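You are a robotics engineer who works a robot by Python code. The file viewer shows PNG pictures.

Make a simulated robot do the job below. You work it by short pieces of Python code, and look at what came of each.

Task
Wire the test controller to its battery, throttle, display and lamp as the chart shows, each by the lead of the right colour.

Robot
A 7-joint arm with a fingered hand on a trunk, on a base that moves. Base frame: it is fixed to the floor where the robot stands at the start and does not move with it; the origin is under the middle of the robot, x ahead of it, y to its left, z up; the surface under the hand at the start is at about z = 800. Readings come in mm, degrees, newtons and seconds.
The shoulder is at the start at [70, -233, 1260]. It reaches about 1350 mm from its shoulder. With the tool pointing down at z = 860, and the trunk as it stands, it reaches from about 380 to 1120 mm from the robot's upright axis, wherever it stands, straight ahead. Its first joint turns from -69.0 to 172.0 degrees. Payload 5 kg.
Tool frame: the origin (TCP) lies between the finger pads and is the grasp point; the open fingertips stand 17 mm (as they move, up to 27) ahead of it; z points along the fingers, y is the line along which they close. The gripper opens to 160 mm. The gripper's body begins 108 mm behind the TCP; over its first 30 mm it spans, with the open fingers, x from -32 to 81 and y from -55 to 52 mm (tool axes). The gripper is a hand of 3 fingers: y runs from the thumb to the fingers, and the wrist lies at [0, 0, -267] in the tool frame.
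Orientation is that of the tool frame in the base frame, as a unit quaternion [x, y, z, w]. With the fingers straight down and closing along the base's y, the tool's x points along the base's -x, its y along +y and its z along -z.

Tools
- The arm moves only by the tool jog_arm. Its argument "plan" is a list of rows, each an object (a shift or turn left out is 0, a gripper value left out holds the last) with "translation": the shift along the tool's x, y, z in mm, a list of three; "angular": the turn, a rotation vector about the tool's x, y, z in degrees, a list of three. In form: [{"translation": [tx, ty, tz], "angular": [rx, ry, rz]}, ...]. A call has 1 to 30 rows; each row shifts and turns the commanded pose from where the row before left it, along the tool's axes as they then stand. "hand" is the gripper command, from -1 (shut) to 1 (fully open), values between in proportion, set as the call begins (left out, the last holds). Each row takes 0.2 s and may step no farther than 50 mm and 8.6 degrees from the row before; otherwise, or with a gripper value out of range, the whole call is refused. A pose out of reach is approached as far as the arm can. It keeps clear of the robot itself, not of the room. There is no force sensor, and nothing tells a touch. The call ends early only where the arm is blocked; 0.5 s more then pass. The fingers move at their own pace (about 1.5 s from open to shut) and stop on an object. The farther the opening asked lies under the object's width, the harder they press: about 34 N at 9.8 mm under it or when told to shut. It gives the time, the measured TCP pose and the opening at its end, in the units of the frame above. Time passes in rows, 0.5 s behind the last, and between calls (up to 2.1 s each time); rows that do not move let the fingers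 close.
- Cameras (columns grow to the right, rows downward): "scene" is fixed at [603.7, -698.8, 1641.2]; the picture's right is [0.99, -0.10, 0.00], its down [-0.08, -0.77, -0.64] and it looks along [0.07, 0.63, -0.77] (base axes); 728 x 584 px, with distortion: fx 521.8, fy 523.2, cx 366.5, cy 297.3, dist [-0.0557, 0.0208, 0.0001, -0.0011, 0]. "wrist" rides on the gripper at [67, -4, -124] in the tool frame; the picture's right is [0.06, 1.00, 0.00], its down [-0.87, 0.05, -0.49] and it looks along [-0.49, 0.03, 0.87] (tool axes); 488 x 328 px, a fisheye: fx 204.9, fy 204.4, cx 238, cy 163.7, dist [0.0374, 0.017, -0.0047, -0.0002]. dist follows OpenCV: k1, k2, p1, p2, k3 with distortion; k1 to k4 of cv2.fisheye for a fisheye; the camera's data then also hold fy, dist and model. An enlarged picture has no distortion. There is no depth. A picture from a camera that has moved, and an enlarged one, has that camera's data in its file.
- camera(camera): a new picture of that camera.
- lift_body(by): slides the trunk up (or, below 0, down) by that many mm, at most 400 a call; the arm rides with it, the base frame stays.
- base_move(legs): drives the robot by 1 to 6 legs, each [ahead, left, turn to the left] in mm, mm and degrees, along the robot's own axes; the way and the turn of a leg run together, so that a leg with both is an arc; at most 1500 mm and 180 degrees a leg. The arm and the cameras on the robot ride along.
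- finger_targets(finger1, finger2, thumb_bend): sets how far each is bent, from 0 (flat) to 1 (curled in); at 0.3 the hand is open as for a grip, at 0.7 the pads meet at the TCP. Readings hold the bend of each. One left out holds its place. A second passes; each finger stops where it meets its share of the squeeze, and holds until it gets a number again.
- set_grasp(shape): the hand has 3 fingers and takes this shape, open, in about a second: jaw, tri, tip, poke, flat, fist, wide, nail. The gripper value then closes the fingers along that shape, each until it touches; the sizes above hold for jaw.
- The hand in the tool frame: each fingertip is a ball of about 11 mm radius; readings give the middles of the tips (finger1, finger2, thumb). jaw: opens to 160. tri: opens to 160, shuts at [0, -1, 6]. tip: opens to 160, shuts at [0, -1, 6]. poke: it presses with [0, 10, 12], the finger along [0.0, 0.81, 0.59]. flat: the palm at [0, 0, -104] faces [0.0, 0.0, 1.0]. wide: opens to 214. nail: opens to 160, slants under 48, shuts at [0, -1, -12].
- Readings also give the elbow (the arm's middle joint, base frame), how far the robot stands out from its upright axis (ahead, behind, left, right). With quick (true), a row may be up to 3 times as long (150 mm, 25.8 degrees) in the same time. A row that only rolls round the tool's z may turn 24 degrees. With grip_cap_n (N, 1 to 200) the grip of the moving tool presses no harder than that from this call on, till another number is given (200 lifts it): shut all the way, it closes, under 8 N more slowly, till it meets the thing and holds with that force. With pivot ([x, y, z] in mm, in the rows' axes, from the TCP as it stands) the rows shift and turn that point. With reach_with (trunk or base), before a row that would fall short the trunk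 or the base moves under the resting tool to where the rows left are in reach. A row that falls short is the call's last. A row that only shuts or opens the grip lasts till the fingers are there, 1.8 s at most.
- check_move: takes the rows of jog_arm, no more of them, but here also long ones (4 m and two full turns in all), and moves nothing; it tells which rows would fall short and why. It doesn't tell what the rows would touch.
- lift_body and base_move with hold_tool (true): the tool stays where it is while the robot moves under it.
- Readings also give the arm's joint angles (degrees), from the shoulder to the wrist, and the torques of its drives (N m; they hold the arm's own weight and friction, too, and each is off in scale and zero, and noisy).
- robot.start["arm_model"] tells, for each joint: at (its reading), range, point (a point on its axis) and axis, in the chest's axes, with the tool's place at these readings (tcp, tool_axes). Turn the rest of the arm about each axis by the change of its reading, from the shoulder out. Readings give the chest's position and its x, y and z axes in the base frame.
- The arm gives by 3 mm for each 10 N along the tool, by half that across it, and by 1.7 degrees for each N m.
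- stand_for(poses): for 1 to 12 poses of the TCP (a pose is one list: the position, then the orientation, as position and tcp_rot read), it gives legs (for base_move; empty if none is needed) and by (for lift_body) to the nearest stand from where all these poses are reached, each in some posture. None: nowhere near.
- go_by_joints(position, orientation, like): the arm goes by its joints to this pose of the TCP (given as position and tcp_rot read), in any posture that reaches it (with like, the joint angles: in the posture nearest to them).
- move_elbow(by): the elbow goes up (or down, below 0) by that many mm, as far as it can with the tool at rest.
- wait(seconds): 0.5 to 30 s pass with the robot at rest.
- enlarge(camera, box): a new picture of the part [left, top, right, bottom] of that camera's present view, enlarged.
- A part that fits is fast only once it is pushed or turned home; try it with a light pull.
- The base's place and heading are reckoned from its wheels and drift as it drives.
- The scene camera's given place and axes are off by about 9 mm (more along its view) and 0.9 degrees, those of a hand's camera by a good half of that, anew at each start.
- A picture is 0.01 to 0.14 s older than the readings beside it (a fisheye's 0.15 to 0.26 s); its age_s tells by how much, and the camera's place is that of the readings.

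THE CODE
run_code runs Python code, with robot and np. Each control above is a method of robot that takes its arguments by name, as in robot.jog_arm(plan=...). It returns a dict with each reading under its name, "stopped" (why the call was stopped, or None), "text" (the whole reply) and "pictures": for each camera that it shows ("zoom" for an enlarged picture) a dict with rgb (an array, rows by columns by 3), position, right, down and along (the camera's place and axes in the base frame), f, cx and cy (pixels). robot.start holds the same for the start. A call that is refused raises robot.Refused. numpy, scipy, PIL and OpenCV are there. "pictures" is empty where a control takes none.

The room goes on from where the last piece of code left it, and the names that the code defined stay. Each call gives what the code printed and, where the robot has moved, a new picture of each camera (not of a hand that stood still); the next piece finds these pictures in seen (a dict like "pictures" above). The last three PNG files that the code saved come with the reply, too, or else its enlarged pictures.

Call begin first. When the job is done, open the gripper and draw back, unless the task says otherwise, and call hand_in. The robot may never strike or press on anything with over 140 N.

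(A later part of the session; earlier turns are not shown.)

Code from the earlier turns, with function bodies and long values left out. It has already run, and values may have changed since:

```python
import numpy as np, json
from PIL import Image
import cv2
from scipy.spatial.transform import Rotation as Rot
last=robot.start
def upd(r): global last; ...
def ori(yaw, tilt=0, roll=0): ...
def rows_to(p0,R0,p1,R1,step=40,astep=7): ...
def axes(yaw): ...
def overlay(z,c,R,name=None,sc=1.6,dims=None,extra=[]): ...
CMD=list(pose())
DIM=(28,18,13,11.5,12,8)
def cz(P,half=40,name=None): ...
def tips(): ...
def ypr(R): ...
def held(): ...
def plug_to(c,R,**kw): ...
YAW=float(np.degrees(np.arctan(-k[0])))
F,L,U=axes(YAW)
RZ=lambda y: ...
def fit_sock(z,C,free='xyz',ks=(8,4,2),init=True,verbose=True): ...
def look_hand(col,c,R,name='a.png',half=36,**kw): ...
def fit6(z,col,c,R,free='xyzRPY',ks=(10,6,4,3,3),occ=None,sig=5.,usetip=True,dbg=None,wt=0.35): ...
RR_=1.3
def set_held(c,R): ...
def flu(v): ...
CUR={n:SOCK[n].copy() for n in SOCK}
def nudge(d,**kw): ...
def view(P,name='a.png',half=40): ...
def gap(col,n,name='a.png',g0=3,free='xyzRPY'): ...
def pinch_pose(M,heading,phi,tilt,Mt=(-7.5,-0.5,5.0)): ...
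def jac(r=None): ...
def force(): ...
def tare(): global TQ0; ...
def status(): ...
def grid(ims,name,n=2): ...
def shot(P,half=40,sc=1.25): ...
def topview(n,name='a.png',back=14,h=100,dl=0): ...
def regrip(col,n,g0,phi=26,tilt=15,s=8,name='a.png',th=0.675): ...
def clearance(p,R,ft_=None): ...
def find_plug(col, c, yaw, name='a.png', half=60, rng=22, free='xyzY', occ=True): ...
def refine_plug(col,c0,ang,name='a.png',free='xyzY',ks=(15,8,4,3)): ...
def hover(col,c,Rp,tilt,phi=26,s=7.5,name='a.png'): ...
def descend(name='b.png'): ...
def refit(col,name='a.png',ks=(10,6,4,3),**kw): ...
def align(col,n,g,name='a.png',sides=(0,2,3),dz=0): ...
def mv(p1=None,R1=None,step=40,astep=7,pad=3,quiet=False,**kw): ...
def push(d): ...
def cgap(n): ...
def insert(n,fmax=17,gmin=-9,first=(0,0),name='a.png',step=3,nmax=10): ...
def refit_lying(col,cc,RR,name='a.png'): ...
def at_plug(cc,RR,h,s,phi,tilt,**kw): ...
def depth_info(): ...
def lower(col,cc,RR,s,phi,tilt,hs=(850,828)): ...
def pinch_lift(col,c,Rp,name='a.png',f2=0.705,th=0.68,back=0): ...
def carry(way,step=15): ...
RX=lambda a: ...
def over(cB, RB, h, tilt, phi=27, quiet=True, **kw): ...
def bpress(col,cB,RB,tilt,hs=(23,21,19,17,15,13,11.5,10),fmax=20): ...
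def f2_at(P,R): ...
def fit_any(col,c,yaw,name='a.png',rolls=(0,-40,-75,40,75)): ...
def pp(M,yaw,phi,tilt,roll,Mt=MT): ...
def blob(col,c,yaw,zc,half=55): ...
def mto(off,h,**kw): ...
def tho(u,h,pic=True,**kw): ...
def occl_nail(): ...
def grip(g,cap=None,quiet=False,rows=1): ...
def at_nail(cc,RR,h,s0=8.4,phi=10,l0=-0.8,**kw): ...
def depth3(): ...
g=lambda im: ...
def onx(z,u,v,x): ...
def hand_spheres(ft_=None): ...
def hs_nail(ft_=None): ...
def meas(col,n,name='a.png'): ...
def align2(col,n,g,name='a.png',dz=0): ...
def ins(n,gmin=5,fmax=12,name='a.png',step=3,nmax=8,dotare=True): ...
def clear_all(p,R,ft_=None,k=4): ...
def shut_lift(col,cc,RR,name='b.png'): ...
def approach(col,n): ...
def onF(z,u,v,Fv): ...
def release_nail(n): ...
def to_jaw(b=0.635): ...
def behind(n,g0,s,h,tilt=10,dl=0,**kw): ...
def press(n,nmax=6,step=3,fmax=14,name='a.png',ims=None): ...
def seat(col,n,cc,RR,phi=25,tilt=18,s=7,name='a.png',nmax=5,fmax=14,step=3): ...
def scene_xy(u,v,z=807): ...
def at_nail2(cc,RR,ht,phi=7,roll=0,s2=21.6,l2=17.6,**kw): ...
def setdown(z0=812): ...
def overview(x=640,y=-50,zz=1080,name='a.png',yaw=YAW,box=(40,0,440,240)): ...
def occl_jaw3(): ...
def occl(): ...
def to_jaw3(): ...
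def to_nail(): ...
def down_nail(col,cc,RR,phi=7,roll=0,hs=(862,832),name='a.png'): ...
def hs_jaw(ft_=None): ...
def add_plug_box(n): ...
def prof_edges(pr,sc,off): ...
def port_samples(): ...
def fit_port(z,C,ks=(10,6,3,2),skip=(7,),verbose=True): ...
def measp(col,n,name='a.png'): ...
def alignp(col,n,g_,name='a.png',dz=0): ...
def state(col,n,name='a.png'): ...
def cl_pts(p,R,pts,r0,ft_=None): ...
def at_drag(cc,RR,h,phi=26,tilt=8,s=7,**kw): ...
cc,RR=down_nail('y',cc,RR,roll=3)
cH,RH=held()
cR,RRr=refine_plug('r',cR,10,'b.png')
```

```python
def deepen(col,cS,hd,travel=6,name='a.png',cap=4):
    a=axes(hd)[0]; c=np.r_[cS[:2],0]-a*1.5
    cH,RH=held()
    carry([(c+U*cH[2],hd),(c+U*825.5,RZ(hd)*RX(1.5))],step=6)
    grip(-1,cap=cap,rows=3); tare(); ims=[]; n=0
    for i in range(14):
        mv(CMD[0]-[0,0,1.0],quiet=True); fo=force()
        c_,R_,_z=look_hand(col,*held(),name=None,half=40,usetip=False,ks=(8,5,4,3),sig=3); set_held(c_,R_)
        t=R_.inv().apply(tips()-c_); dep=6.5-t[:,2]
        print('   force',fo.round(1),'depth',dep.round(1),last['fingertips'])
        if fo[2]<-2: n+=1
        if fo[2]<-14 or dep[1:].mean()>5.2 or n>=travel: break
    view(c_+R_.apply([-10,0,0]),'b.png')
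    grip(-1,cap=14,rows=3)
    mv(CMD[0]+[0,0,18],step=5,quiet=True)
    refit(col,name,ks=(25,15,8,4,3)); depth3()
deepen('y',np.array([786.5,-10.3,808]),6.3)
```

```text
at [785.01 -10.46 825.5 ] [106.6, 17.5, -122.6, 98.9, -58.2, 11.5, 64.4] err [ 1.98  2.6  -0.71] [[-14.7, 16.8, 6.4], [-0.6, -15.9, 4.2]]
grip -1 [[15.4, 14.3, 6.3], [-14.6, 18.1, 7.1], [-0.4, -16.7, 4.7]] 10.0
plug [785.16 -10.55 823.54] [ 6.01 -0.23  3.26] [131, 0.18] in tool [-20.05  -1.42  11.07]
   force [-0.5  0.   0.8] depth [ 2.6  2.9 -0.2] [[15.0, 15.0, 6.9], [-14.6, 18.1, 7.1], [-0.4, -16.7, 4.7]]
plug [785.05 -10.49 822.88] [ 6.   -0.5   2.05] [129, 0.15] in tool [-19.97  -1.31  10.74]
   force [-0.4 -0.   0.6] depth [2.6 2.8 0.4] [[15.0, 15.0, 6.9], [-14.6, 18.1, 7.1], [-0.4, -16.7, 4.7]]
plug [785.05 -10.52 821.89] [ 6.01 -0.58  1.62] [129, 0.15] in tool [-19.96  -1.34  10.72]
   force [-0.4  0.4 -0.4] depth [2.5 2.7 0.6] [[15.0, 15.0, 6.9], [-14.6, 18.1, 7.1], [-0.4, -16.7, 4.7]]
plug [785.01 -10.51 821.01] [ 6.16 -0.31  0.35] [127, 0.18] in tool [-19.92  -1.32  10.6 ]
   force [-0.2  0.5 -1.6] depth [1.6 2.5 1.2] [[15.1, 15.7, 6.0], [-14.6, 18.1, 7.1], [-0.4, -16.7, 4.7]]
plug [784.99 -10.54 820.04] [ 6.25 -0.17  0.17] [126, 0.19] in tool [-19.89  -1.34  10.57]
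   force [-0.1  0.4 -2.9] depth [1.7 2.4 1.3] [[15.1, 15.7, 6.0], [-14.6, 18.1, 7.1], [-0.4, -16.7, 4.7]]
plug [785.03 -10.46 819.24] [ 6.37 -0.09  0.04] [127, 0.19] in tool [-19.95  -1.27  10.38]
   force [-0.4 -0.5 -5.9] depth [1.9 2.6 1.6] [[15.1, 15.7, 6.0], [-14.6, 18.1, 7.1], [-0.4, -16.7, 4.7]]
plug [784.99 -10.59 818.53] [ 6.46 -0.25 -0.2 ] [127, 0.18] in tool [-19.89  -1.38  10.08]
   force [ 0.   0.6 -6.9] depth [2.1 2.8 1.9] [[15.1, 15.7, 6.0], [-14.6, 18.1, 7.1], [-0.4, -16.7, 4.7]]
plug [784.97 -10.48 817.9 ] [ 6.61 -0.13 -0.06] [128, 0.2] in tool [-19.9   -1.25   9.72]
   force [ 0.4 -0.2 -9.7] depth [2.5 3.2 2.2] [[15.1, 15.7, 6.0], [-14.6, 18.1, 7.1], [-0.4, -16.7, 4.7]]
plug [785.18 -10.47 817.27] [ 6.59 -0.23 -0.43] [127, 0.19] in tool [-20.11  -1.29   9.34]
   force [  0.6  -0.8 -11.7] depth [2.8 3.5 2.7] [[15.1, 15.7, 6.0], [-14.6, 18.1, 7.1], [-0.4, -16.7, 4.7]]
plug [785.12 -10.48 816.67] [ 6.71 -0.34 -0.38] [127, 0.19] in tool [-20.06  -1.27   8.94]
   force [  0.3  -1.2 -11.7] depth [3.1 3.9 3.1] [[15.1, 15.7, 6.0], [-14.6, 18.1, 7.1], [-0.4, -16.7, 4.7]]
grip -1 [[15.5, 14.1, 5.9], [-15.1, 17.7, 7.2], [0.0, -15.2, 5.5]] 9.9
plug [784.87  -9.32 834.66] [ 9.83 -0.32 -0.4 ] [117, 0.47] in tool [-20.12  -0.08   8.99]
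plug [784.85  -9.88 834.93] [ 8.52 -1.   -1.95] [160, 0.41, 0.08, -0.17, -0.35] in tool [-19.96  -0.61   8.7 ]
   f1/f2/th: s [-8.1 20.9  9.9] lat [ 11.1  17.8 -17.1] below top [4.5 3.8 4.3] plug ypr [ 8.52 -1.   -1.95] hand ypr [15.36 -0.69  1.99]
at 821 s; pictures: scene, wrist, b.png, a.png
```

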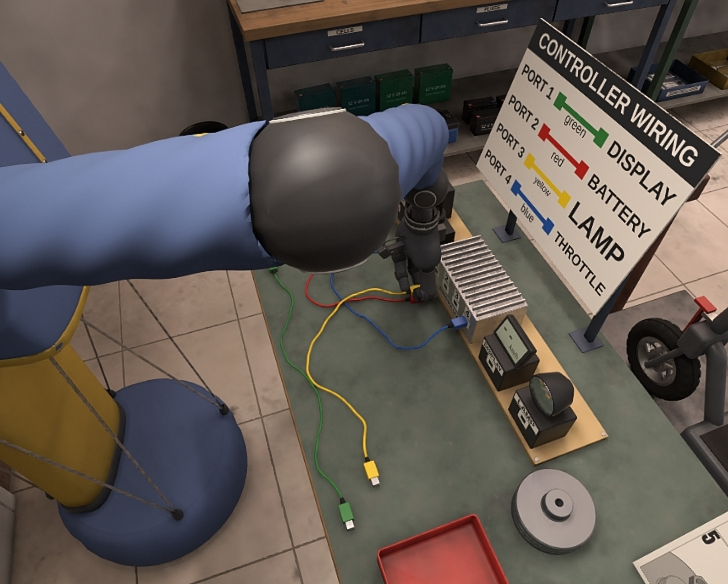

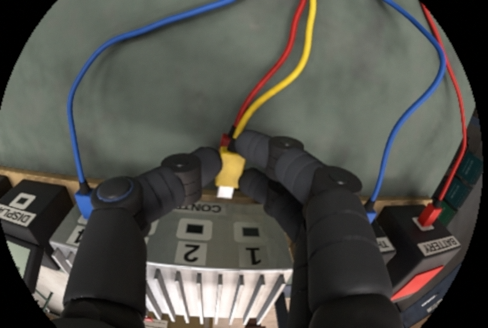

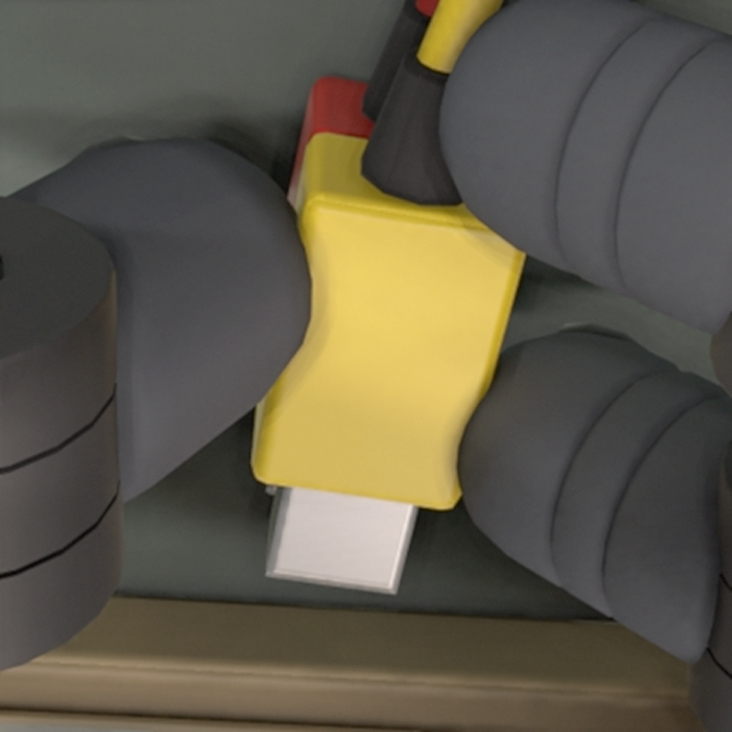

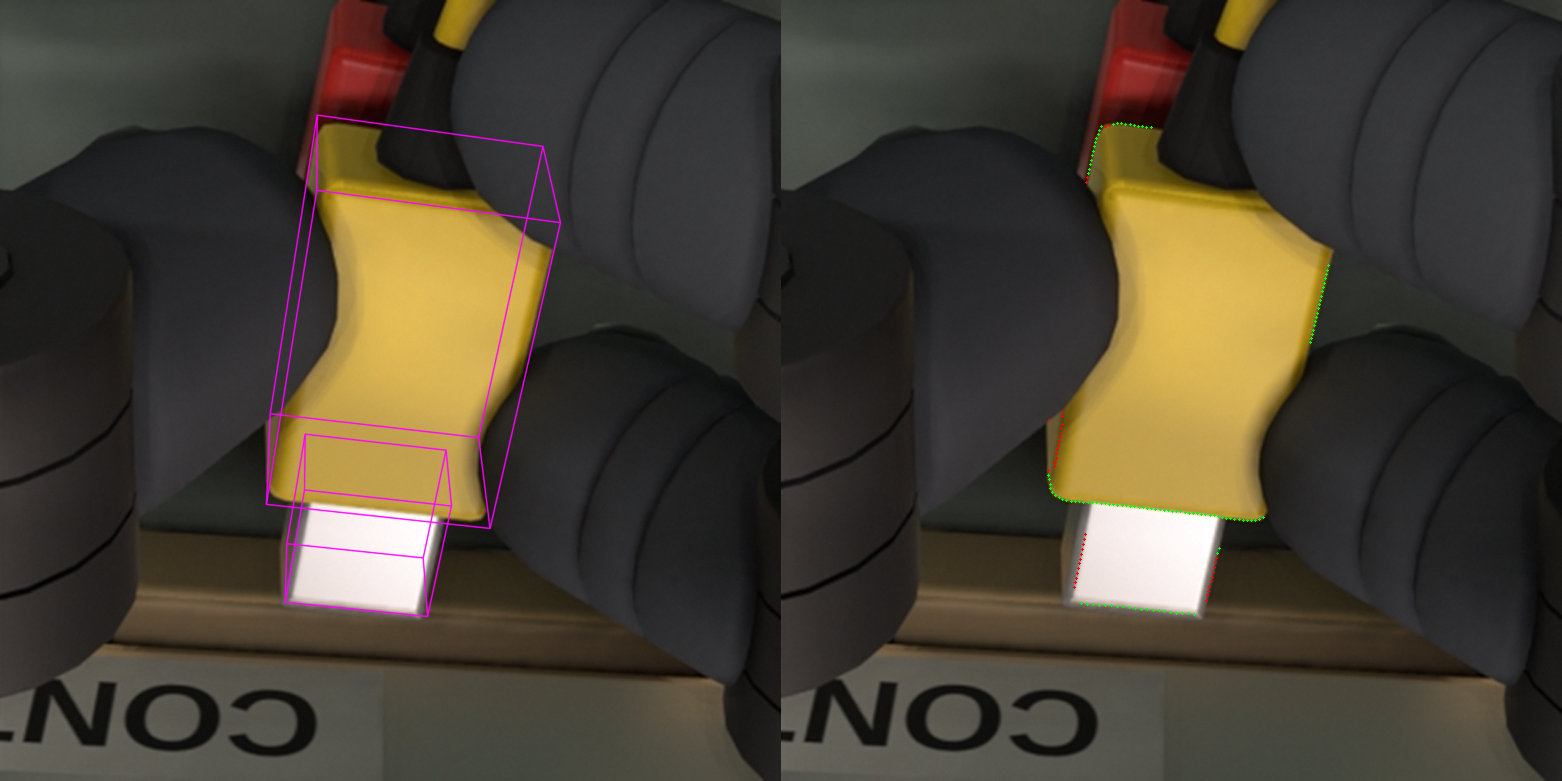

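```python
cH,RH=held(); Rh=CMD[1]
carry([(F*755+L*(-215)+U*850,RZ(4)*RH),(CUR['3']-F*46,RZ(YAW-ypr(RH)[0])*RH)],step=8)
def roll_cmp(col,rolls=(0,-3,-6,-9),name='a.png'):
    cH,RH=held(); z=cz(cH+RH.apply([-8,0,0]),30); ims=[]; out={}
    for r_ in rolls:
        cc,RR,q=fit6(z,col,cH,RZ(ypr(RH)[0])*RX(r_),free='xyzPY',ks=(12,6,4,3),sig=1.0,occ=occl(),usetip=False)
        print(r_,flu(cc),ypr(RR),q); out[r_]=(cc,RR)
        z_=dict(z); z_['rgb']=g(z['rgb']); ims.append(overlay(z_,cc,RR,sc=1.6))
    grid(ims,name,2); Image.fromarray(cv2.resize(g(z['rgb']),None,fx=2.2,fy=2.2,interpolation=cv2.INTER_CUBIC)).save('b.png'); return z,out
z,out=roll_cmp('y')
print(DIM,RR_)
```

```text
at [791.38 -78.43 854.6 ] [109.6, 23.2, -124.6, 100.8, -58.4, 13.4, 55.6] err [ 2.37  3.12 -0.48] [[-15.0, 18.1, 7.3], [0.0, -15.2, 5.5]]
0 [ 752.26 -256.55  854.8 ] [14.62  1.04  0.01] [116, 0.28]
-3 [ 753.   -257.38  854.18] [12.12 -1.35 -2.99] [117, 0.15]
-6 [ 753.5  -257.48  854.53] [11.17 -8.38 -5.85] [116, 0.13]
-9 [ 753.71 -257.88  854.81] [  9.71 -12.19  -8.63] [110, 0.25]
(28, 18, 13, 11.5, 12, 8) 1.3
at 825 s; pictures: scene, wrist, a.png, b.png
```

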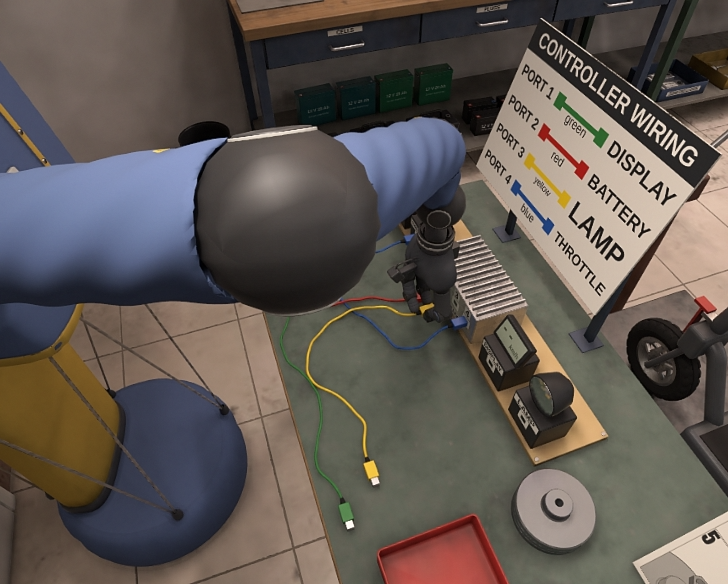

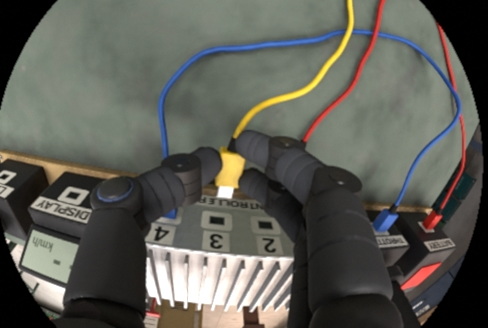

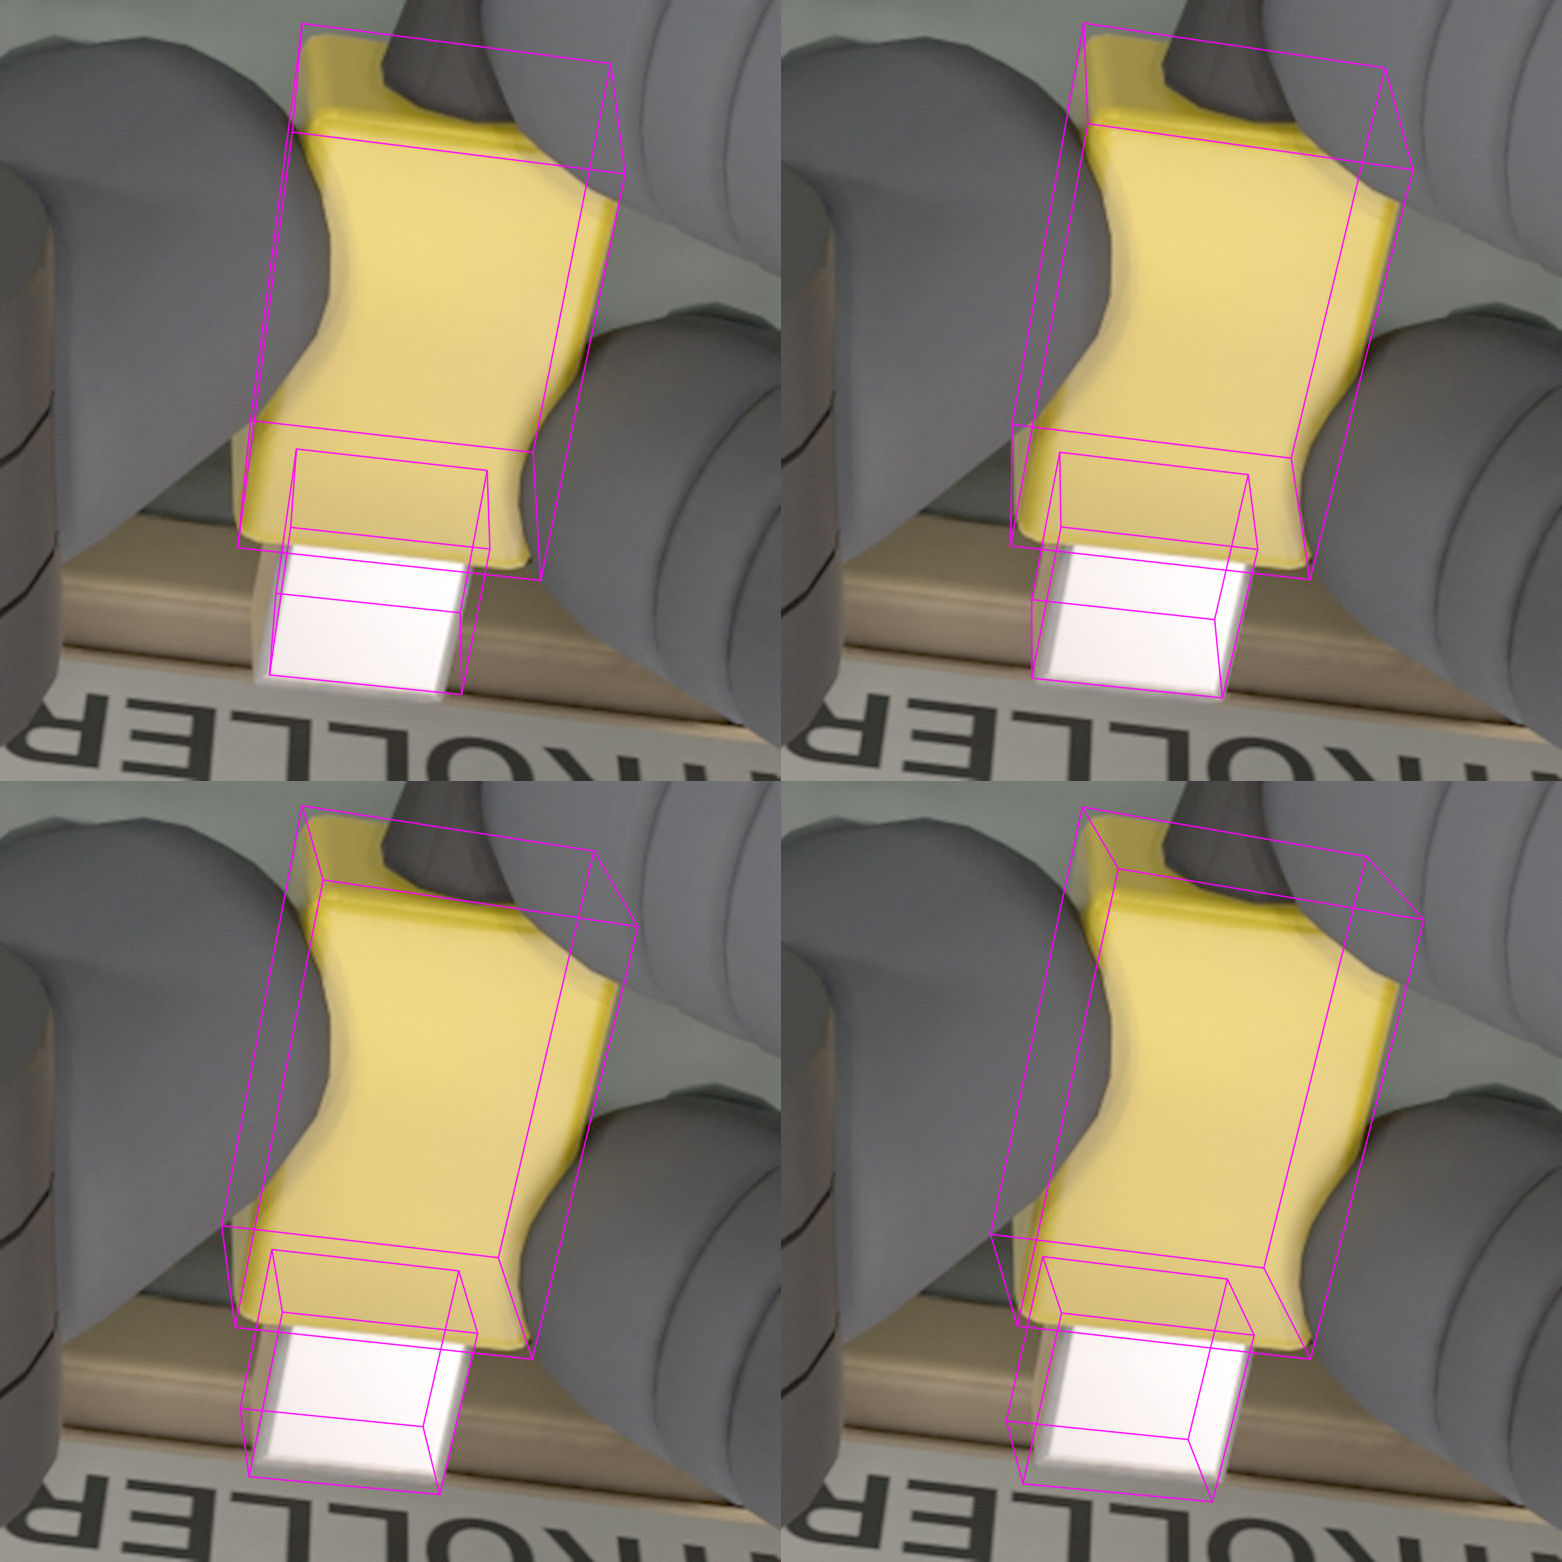

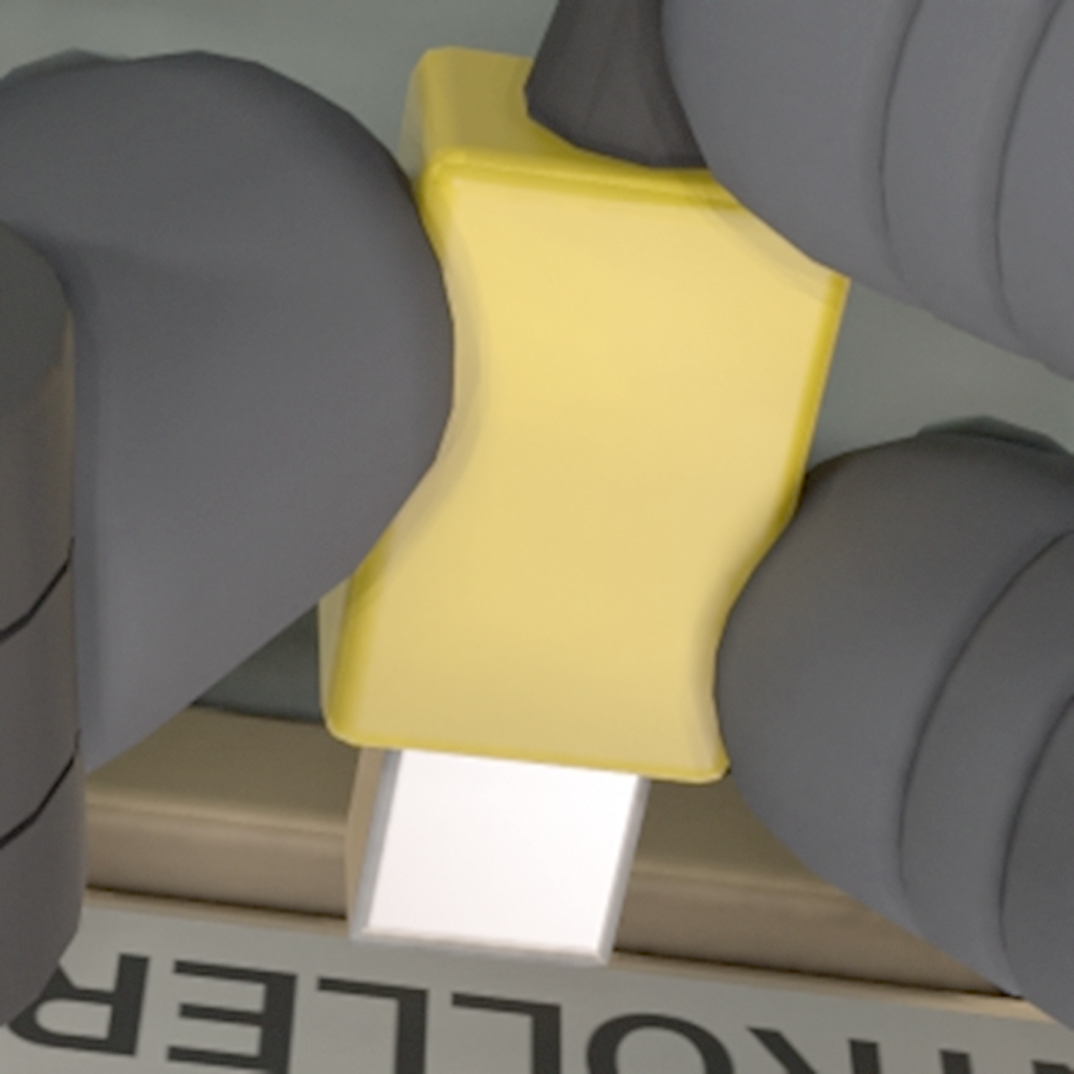

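```python
cc,RR=out[-3]
cc,RR,q=fit6(z,'y',cc,RZ(12.0)*Rot.from_euler('y',-1.8,degrees=True)*RX(-3.3),free='xyzY',ks=(6,4,3),occ=occl(),usetip=False); print(flu(cc),ypr(RR),q)
set_held(cc,RR); depth3()
plug_to(CUR['3']-F*40,RZ(YAW),step=5,astep=2,quiet=True); measp('y','3',None)
print(clear_all(*CMD,k=2))
alignp('y','3',28,None); alignp('y','3',20,None); alignp('y','3',15.5,'a.png')
z,out=roll_cmp('y',rolls=(-2,0,2,4),name='c.png'); print(clear_all(*CMD,k=3))
```

```text
[ 753.07 -257.4   854.15] [12.02 -1.8  -3.3 ] [117, 0.15]
   f1/f2/th: s [-8.8 20.   9.9] lat [ 10.6  17.9 -17.2] below top [3.3 2.8 4. ] plug ypr [12.02 -1.8  -3.3 ] hand ypr [20.04 -0.69  1.99]
port [ 797.9  -259.9   853.74] pitch 0.22 [(16, -0.18), (36, 0.13), (26, 0.04), (29, 0.28), (15, 0.85), (15, -0.15), (23, 0.24)]
front-socket FLU [-39.32   2.84   0.86] pose err [ 1.7   2.68 -0.33]
[(21.1, 1, 10), (23.6, 2, 10)]
port [ 798.21 -259.12  854.16] pitch -0.01 [(36, -0.07), (17, 0.93), (35, 0.03), (40, 0.16), (15, 0.58), (15, -0.18), (23, 0.38)]
front-socket FLU [-28.32  -0.78  -0.42] pose err [ 1.84  3.14 -0.76]
port [ 798.57 -258.35  852.97] pitch 0.1 [(36, -0.09), (36, 0.16), (40, 0.03), (40, 0.14), (15, 0.73), (15, -0.63), (23, 0.42)]
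front-socket FLU [-20.36  -0.77   1.19] pose err [ 1.27  1.68 -0.39]
port [ 798.49 -259.38  854.37] pitch 0.15 [(36, -0.05), (36, 0.32), (40, -0.0), (40, 0.13), (12, 0.71), (15, -0.68), (23, 0.34)]
front-socket FLU [-15.42   1.03  -1.4 ] pose err [ 1.71  3.36 -0.2 ]
-2 [ 783.34 -258.33  853.43] [12.56 -5.21 -1.97] [115, 0.18]
0 [ 782.97 -258.13  853.22] [13.76 -0.59 -0.  ] [116, 0.19]
2 [ 782.63 -257.68  853.6 ] [15.16  0.21  2.  ] [116, 0.26]
4 [ 781.79 -257.52  854.16] [16.58  4.51  4.13] [118, 0.25]
[(2.9, 1, 10), (7.7, 0, 10), (9.1, 2, 10)]
at 830 s; pictures: scene, wrist, a.png, c.png, b.png
```

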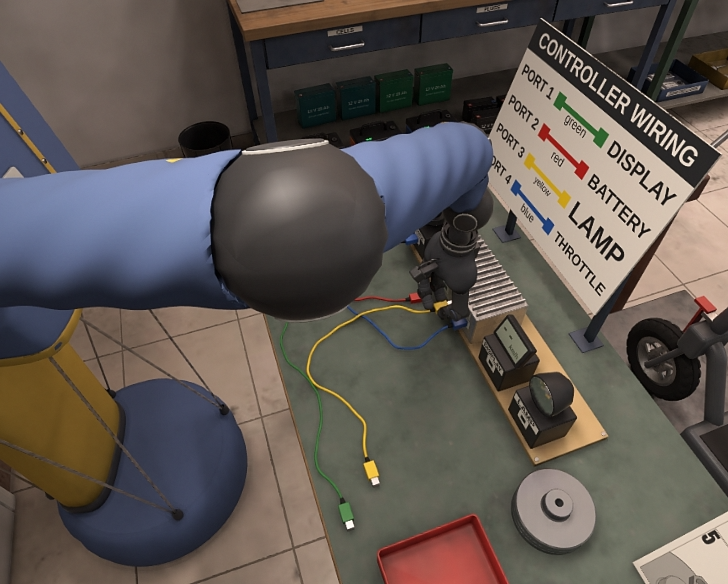

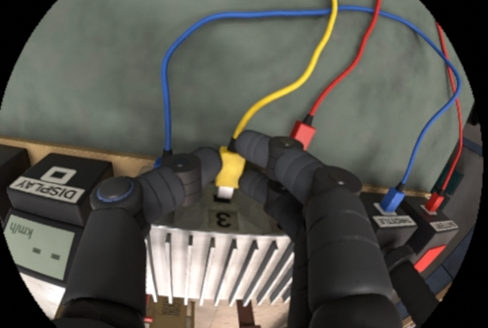

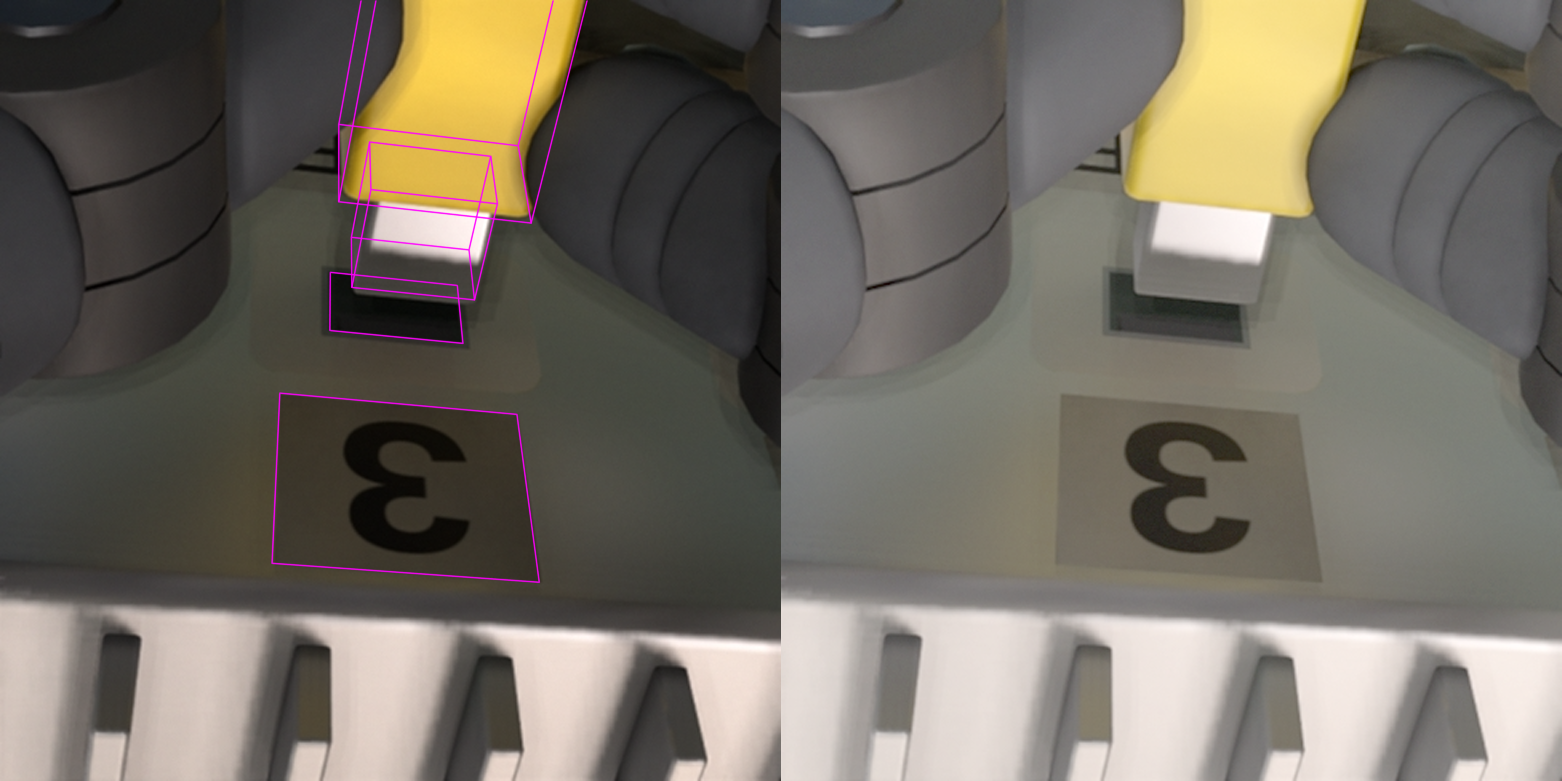

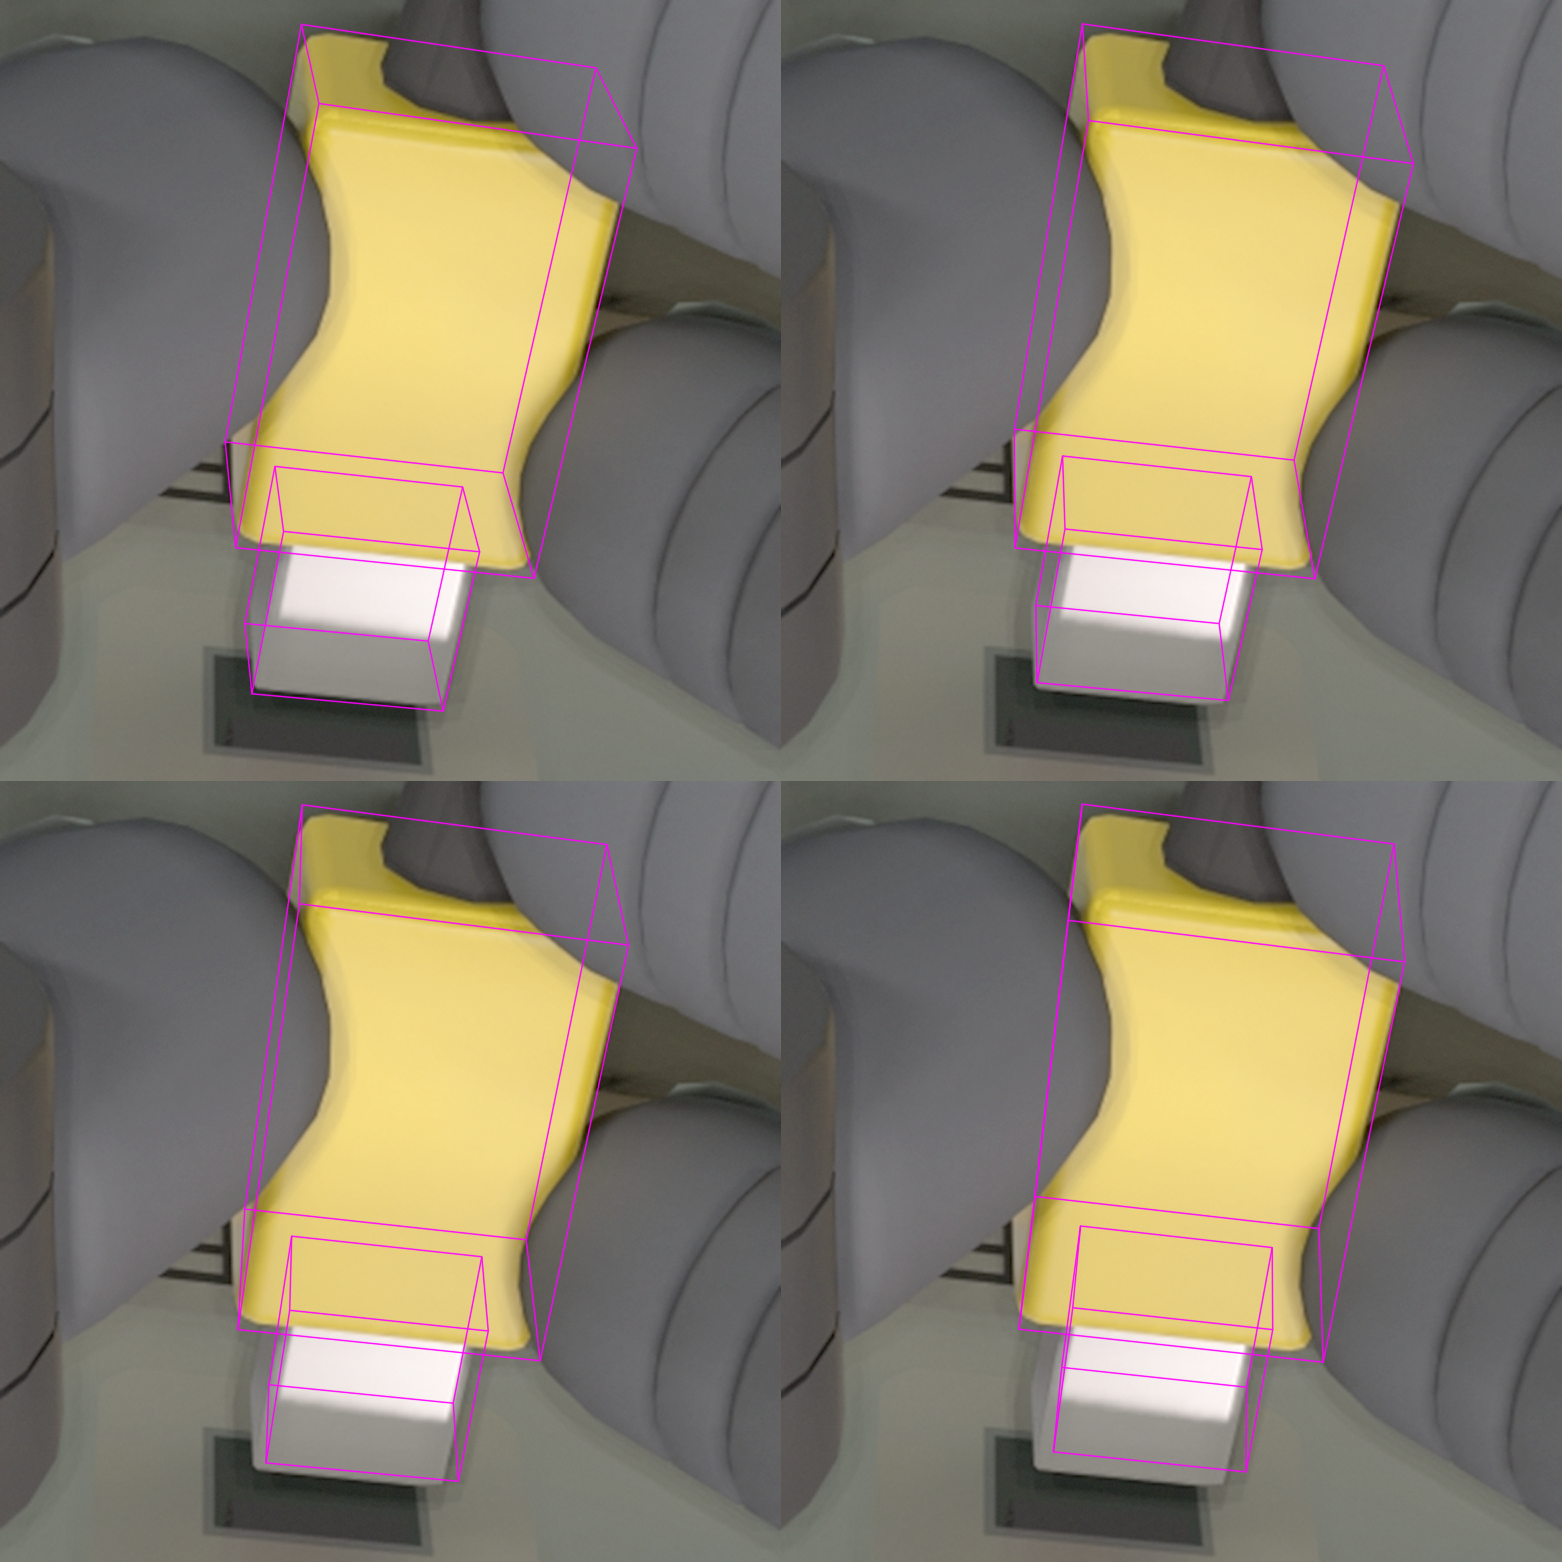

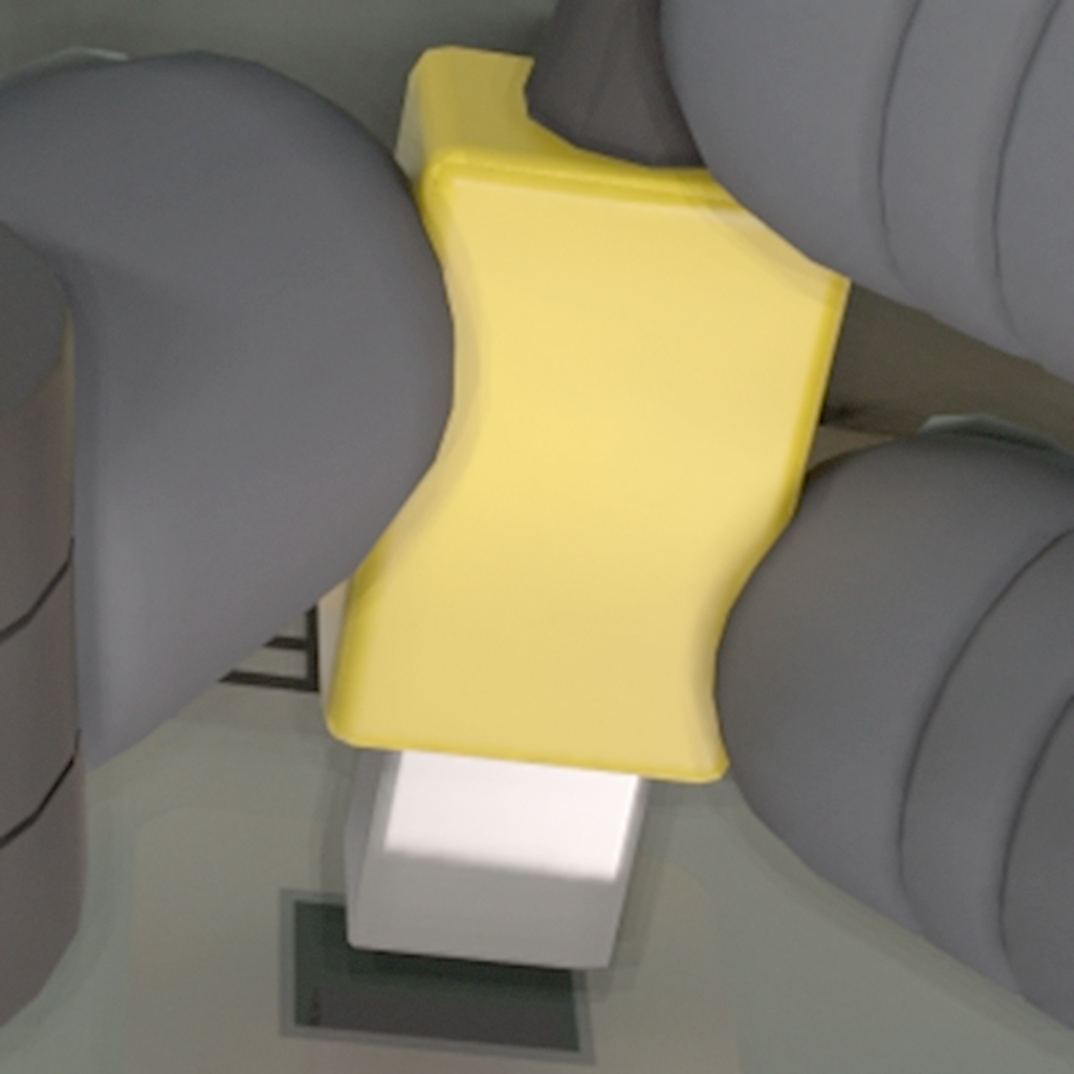

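```python
def port_now(n):
    if n in '1234':
        z=cz(CUR[n]+U*10,44); C=fit_port(z,CUR[n],ks=(16,8,5,3,2),verbose=False)
    else:
        z=cz(CUR[n]-F*4,40); C=fit_sock(z,CUR[n],ks=(14,8,4,2),init=False,verbose=False)
    assert np.linalg.norm(C-CUR[n])<5,(C,CUR[n])
    return C
def creep(col,n,gend=7.5,nmax=12,name='a.png',dz=0.0,fstop=3.5):
    tare(); ims=[]; t0=np.array(last['fingertips'])
    for i in range(nmax):
        C=port_now(n); e=flu(held()[0]-C); fo=force(); gp=-e[0]
        print('gap %.1f eL %.2f eU %.2f'%(gp,e[1],e[2]),'force',fo.round(1))
        if gp<14: ims.append(shot(C-F*6,26,1.0))
        if np.abs(np.array(last['fingertips'])-t0)[:,1].max()>4: print('GRIP CHANGED'); break
        if gp<gend or fo[0]>fstop: break
        e[2]-=dz; ok=max(abs(e[1]),abs(e[2]))<0.55
        adv=2.0 if (ok or gp<9.5) else (0.8 if gp>13.5 else 0.25)
        p1=CMD[0]+F*adv-L*0.65*e[1]-U*0.65*e[2]
        upd(robot.jog_arm(plan=rows_to(CMD[0],CMD[1],p1,CMD[1],step=3)+[{}]*2)); CMD[0]=p1
        CUR[n]=C
    if ims: grid(ims[-6:],name,3)
creep('y','3')
```

```text
gap 15.4 eL 1.06 eU -1.39 force [0. 0. 0.]
gap 14.6 eL -0.04 eU -0.58 force [-0.4 -0.1  1.5]
gap 13.2 eL 0.01 eU 0.33 force [ 0.6 -0.2 -0.7]
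gap 11.5 eL 0.86 eU -0.18 force [ 0.4 -0.2  1. ]
gap 12.8 eL -0.33 eU 0.29 force [ 0.6 -0.7  0.2]
gap 9.7 eL -0.60 eU -0.51 force [ 2.2 -1.1  1.5]
gap 9.2 eL -0.58 eU -0.14 force [ 3.  -1.4  1.1]
gap 7.9 eL -0.31 eU -0.26 force [ 4.2 -0.3  2.3]
at 835 s; pictures: scene, wrist, a.png
```

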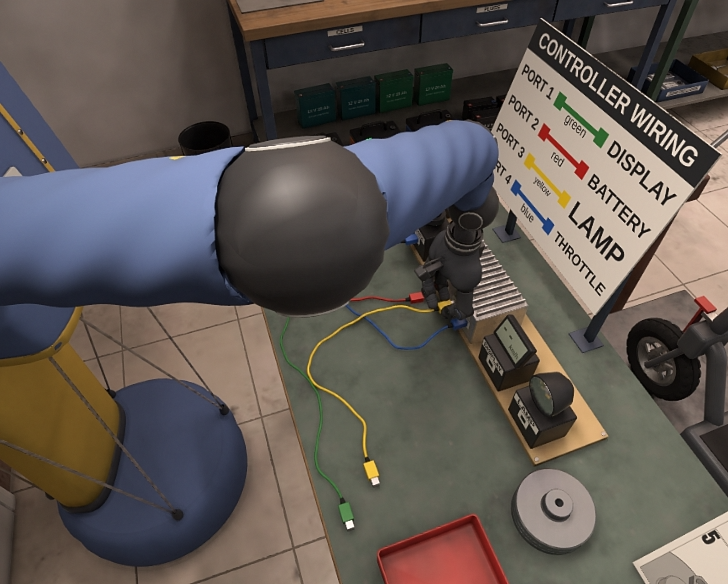

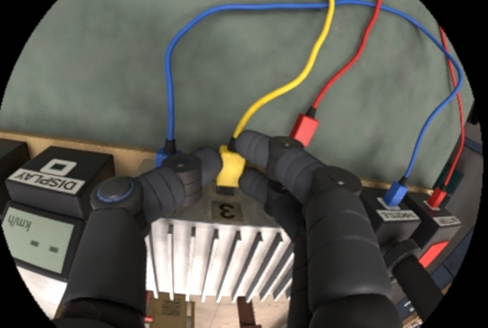

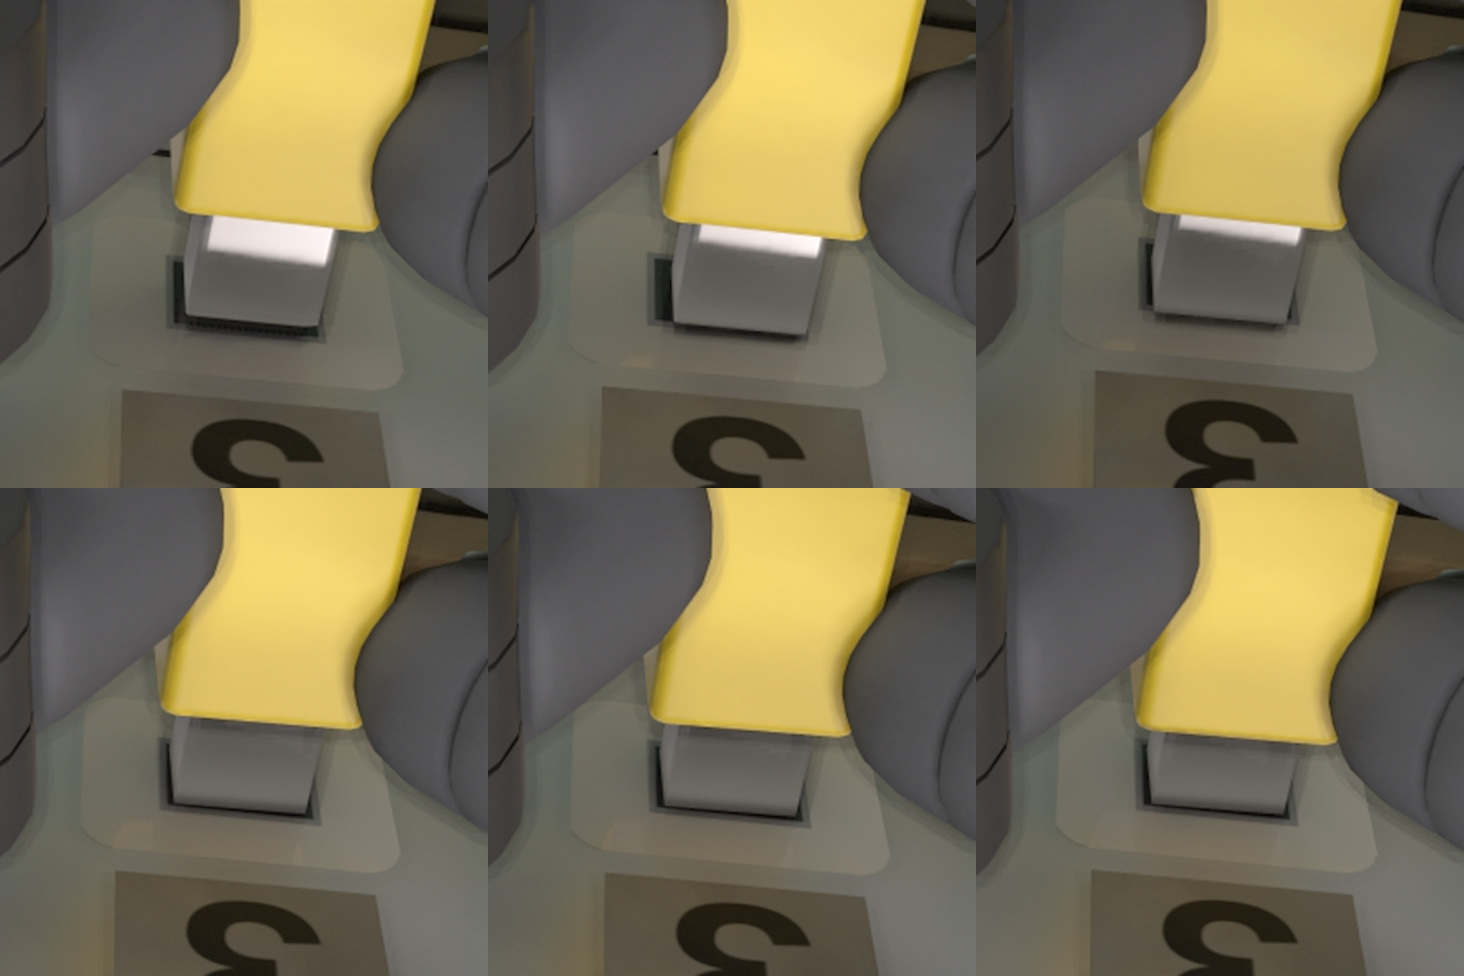

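```python
def drive(col,n,gend=4.6,fmax=9,nmax=5,step=1.6,name='a.png'):
    ims=[]; t0=np.array(last['fingertips']); d=[step,0,0]
    for i in range(nmax):
        p1=CMD[0]+F*d[0]+L*d[1]+U*d[2]
        upd(robot.jog_arm(plan=rows_to(CMD[0],CMD[1],p1,CMD[1],step=3)+[{}]*2)); CMD[0]=p1
        fo=force(); C=port_now(n); CUR[n]=C
        z=cz(held()[0]+held()[1].apply([-10,0,0]),36)
        c_,R_,q=fit6(z,col,*held(),free='xyz',ks=(10,6,4,3),occ=occl(),usetip=False)
        e=flu(c_-C); ims.append(cv2.resize(g(z['rgb']),(488,488)))
        print('gap %.1f eL %.2f eU %.2f'%(-e[0],e[1],e[2]),'slip',flu(c_-held()[0]).round(1),q,'force',fo.round(1),last['fingertips'][1:])
        if np.abs(np.array(last['fingertips'])-t0)[:,1].max()>4: print('GRIP CHANGED'); break
        if -e[0]<gend or fo[0]>fmax: break
        d=[step,0 if abs(fo[1])<1.5 else -0.2*fo[1],0 if abs(fo[2])<2.5 else -0.12*fo[2]]
    grid(ims[-6:],name,3); return -e[0]
drive('y','3')
```

```text
gap 6.6 eL 0.34 eU -1.54 slip [-0.1  0.4 -1.2] [116, 0.61] force [4.4 0.  2.7] [[-15.0, 18.1, 7.3], [-0.3, -15.3, 5.6]]
gap 5.2 eL 0.31 eU -1.53 slip [-0.2  0.4 -1.3] [116, 0.65] force [ 6.  -0.3  0.1] [[-15.0, 18.1, 7.3], [-0.3, -15.3, 5.6]]
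gap 4.5 eL 0.35 eU -1.39 slip [-0.4  0.4 -1.2] [115, 0.64] force [ 8.6 -0.2 -0.1] [[-15.0, 18.1, 7.3], [-0.3, -15.3, 5.6]]
at 838 s; pictures: scene, wrist, a.png
```

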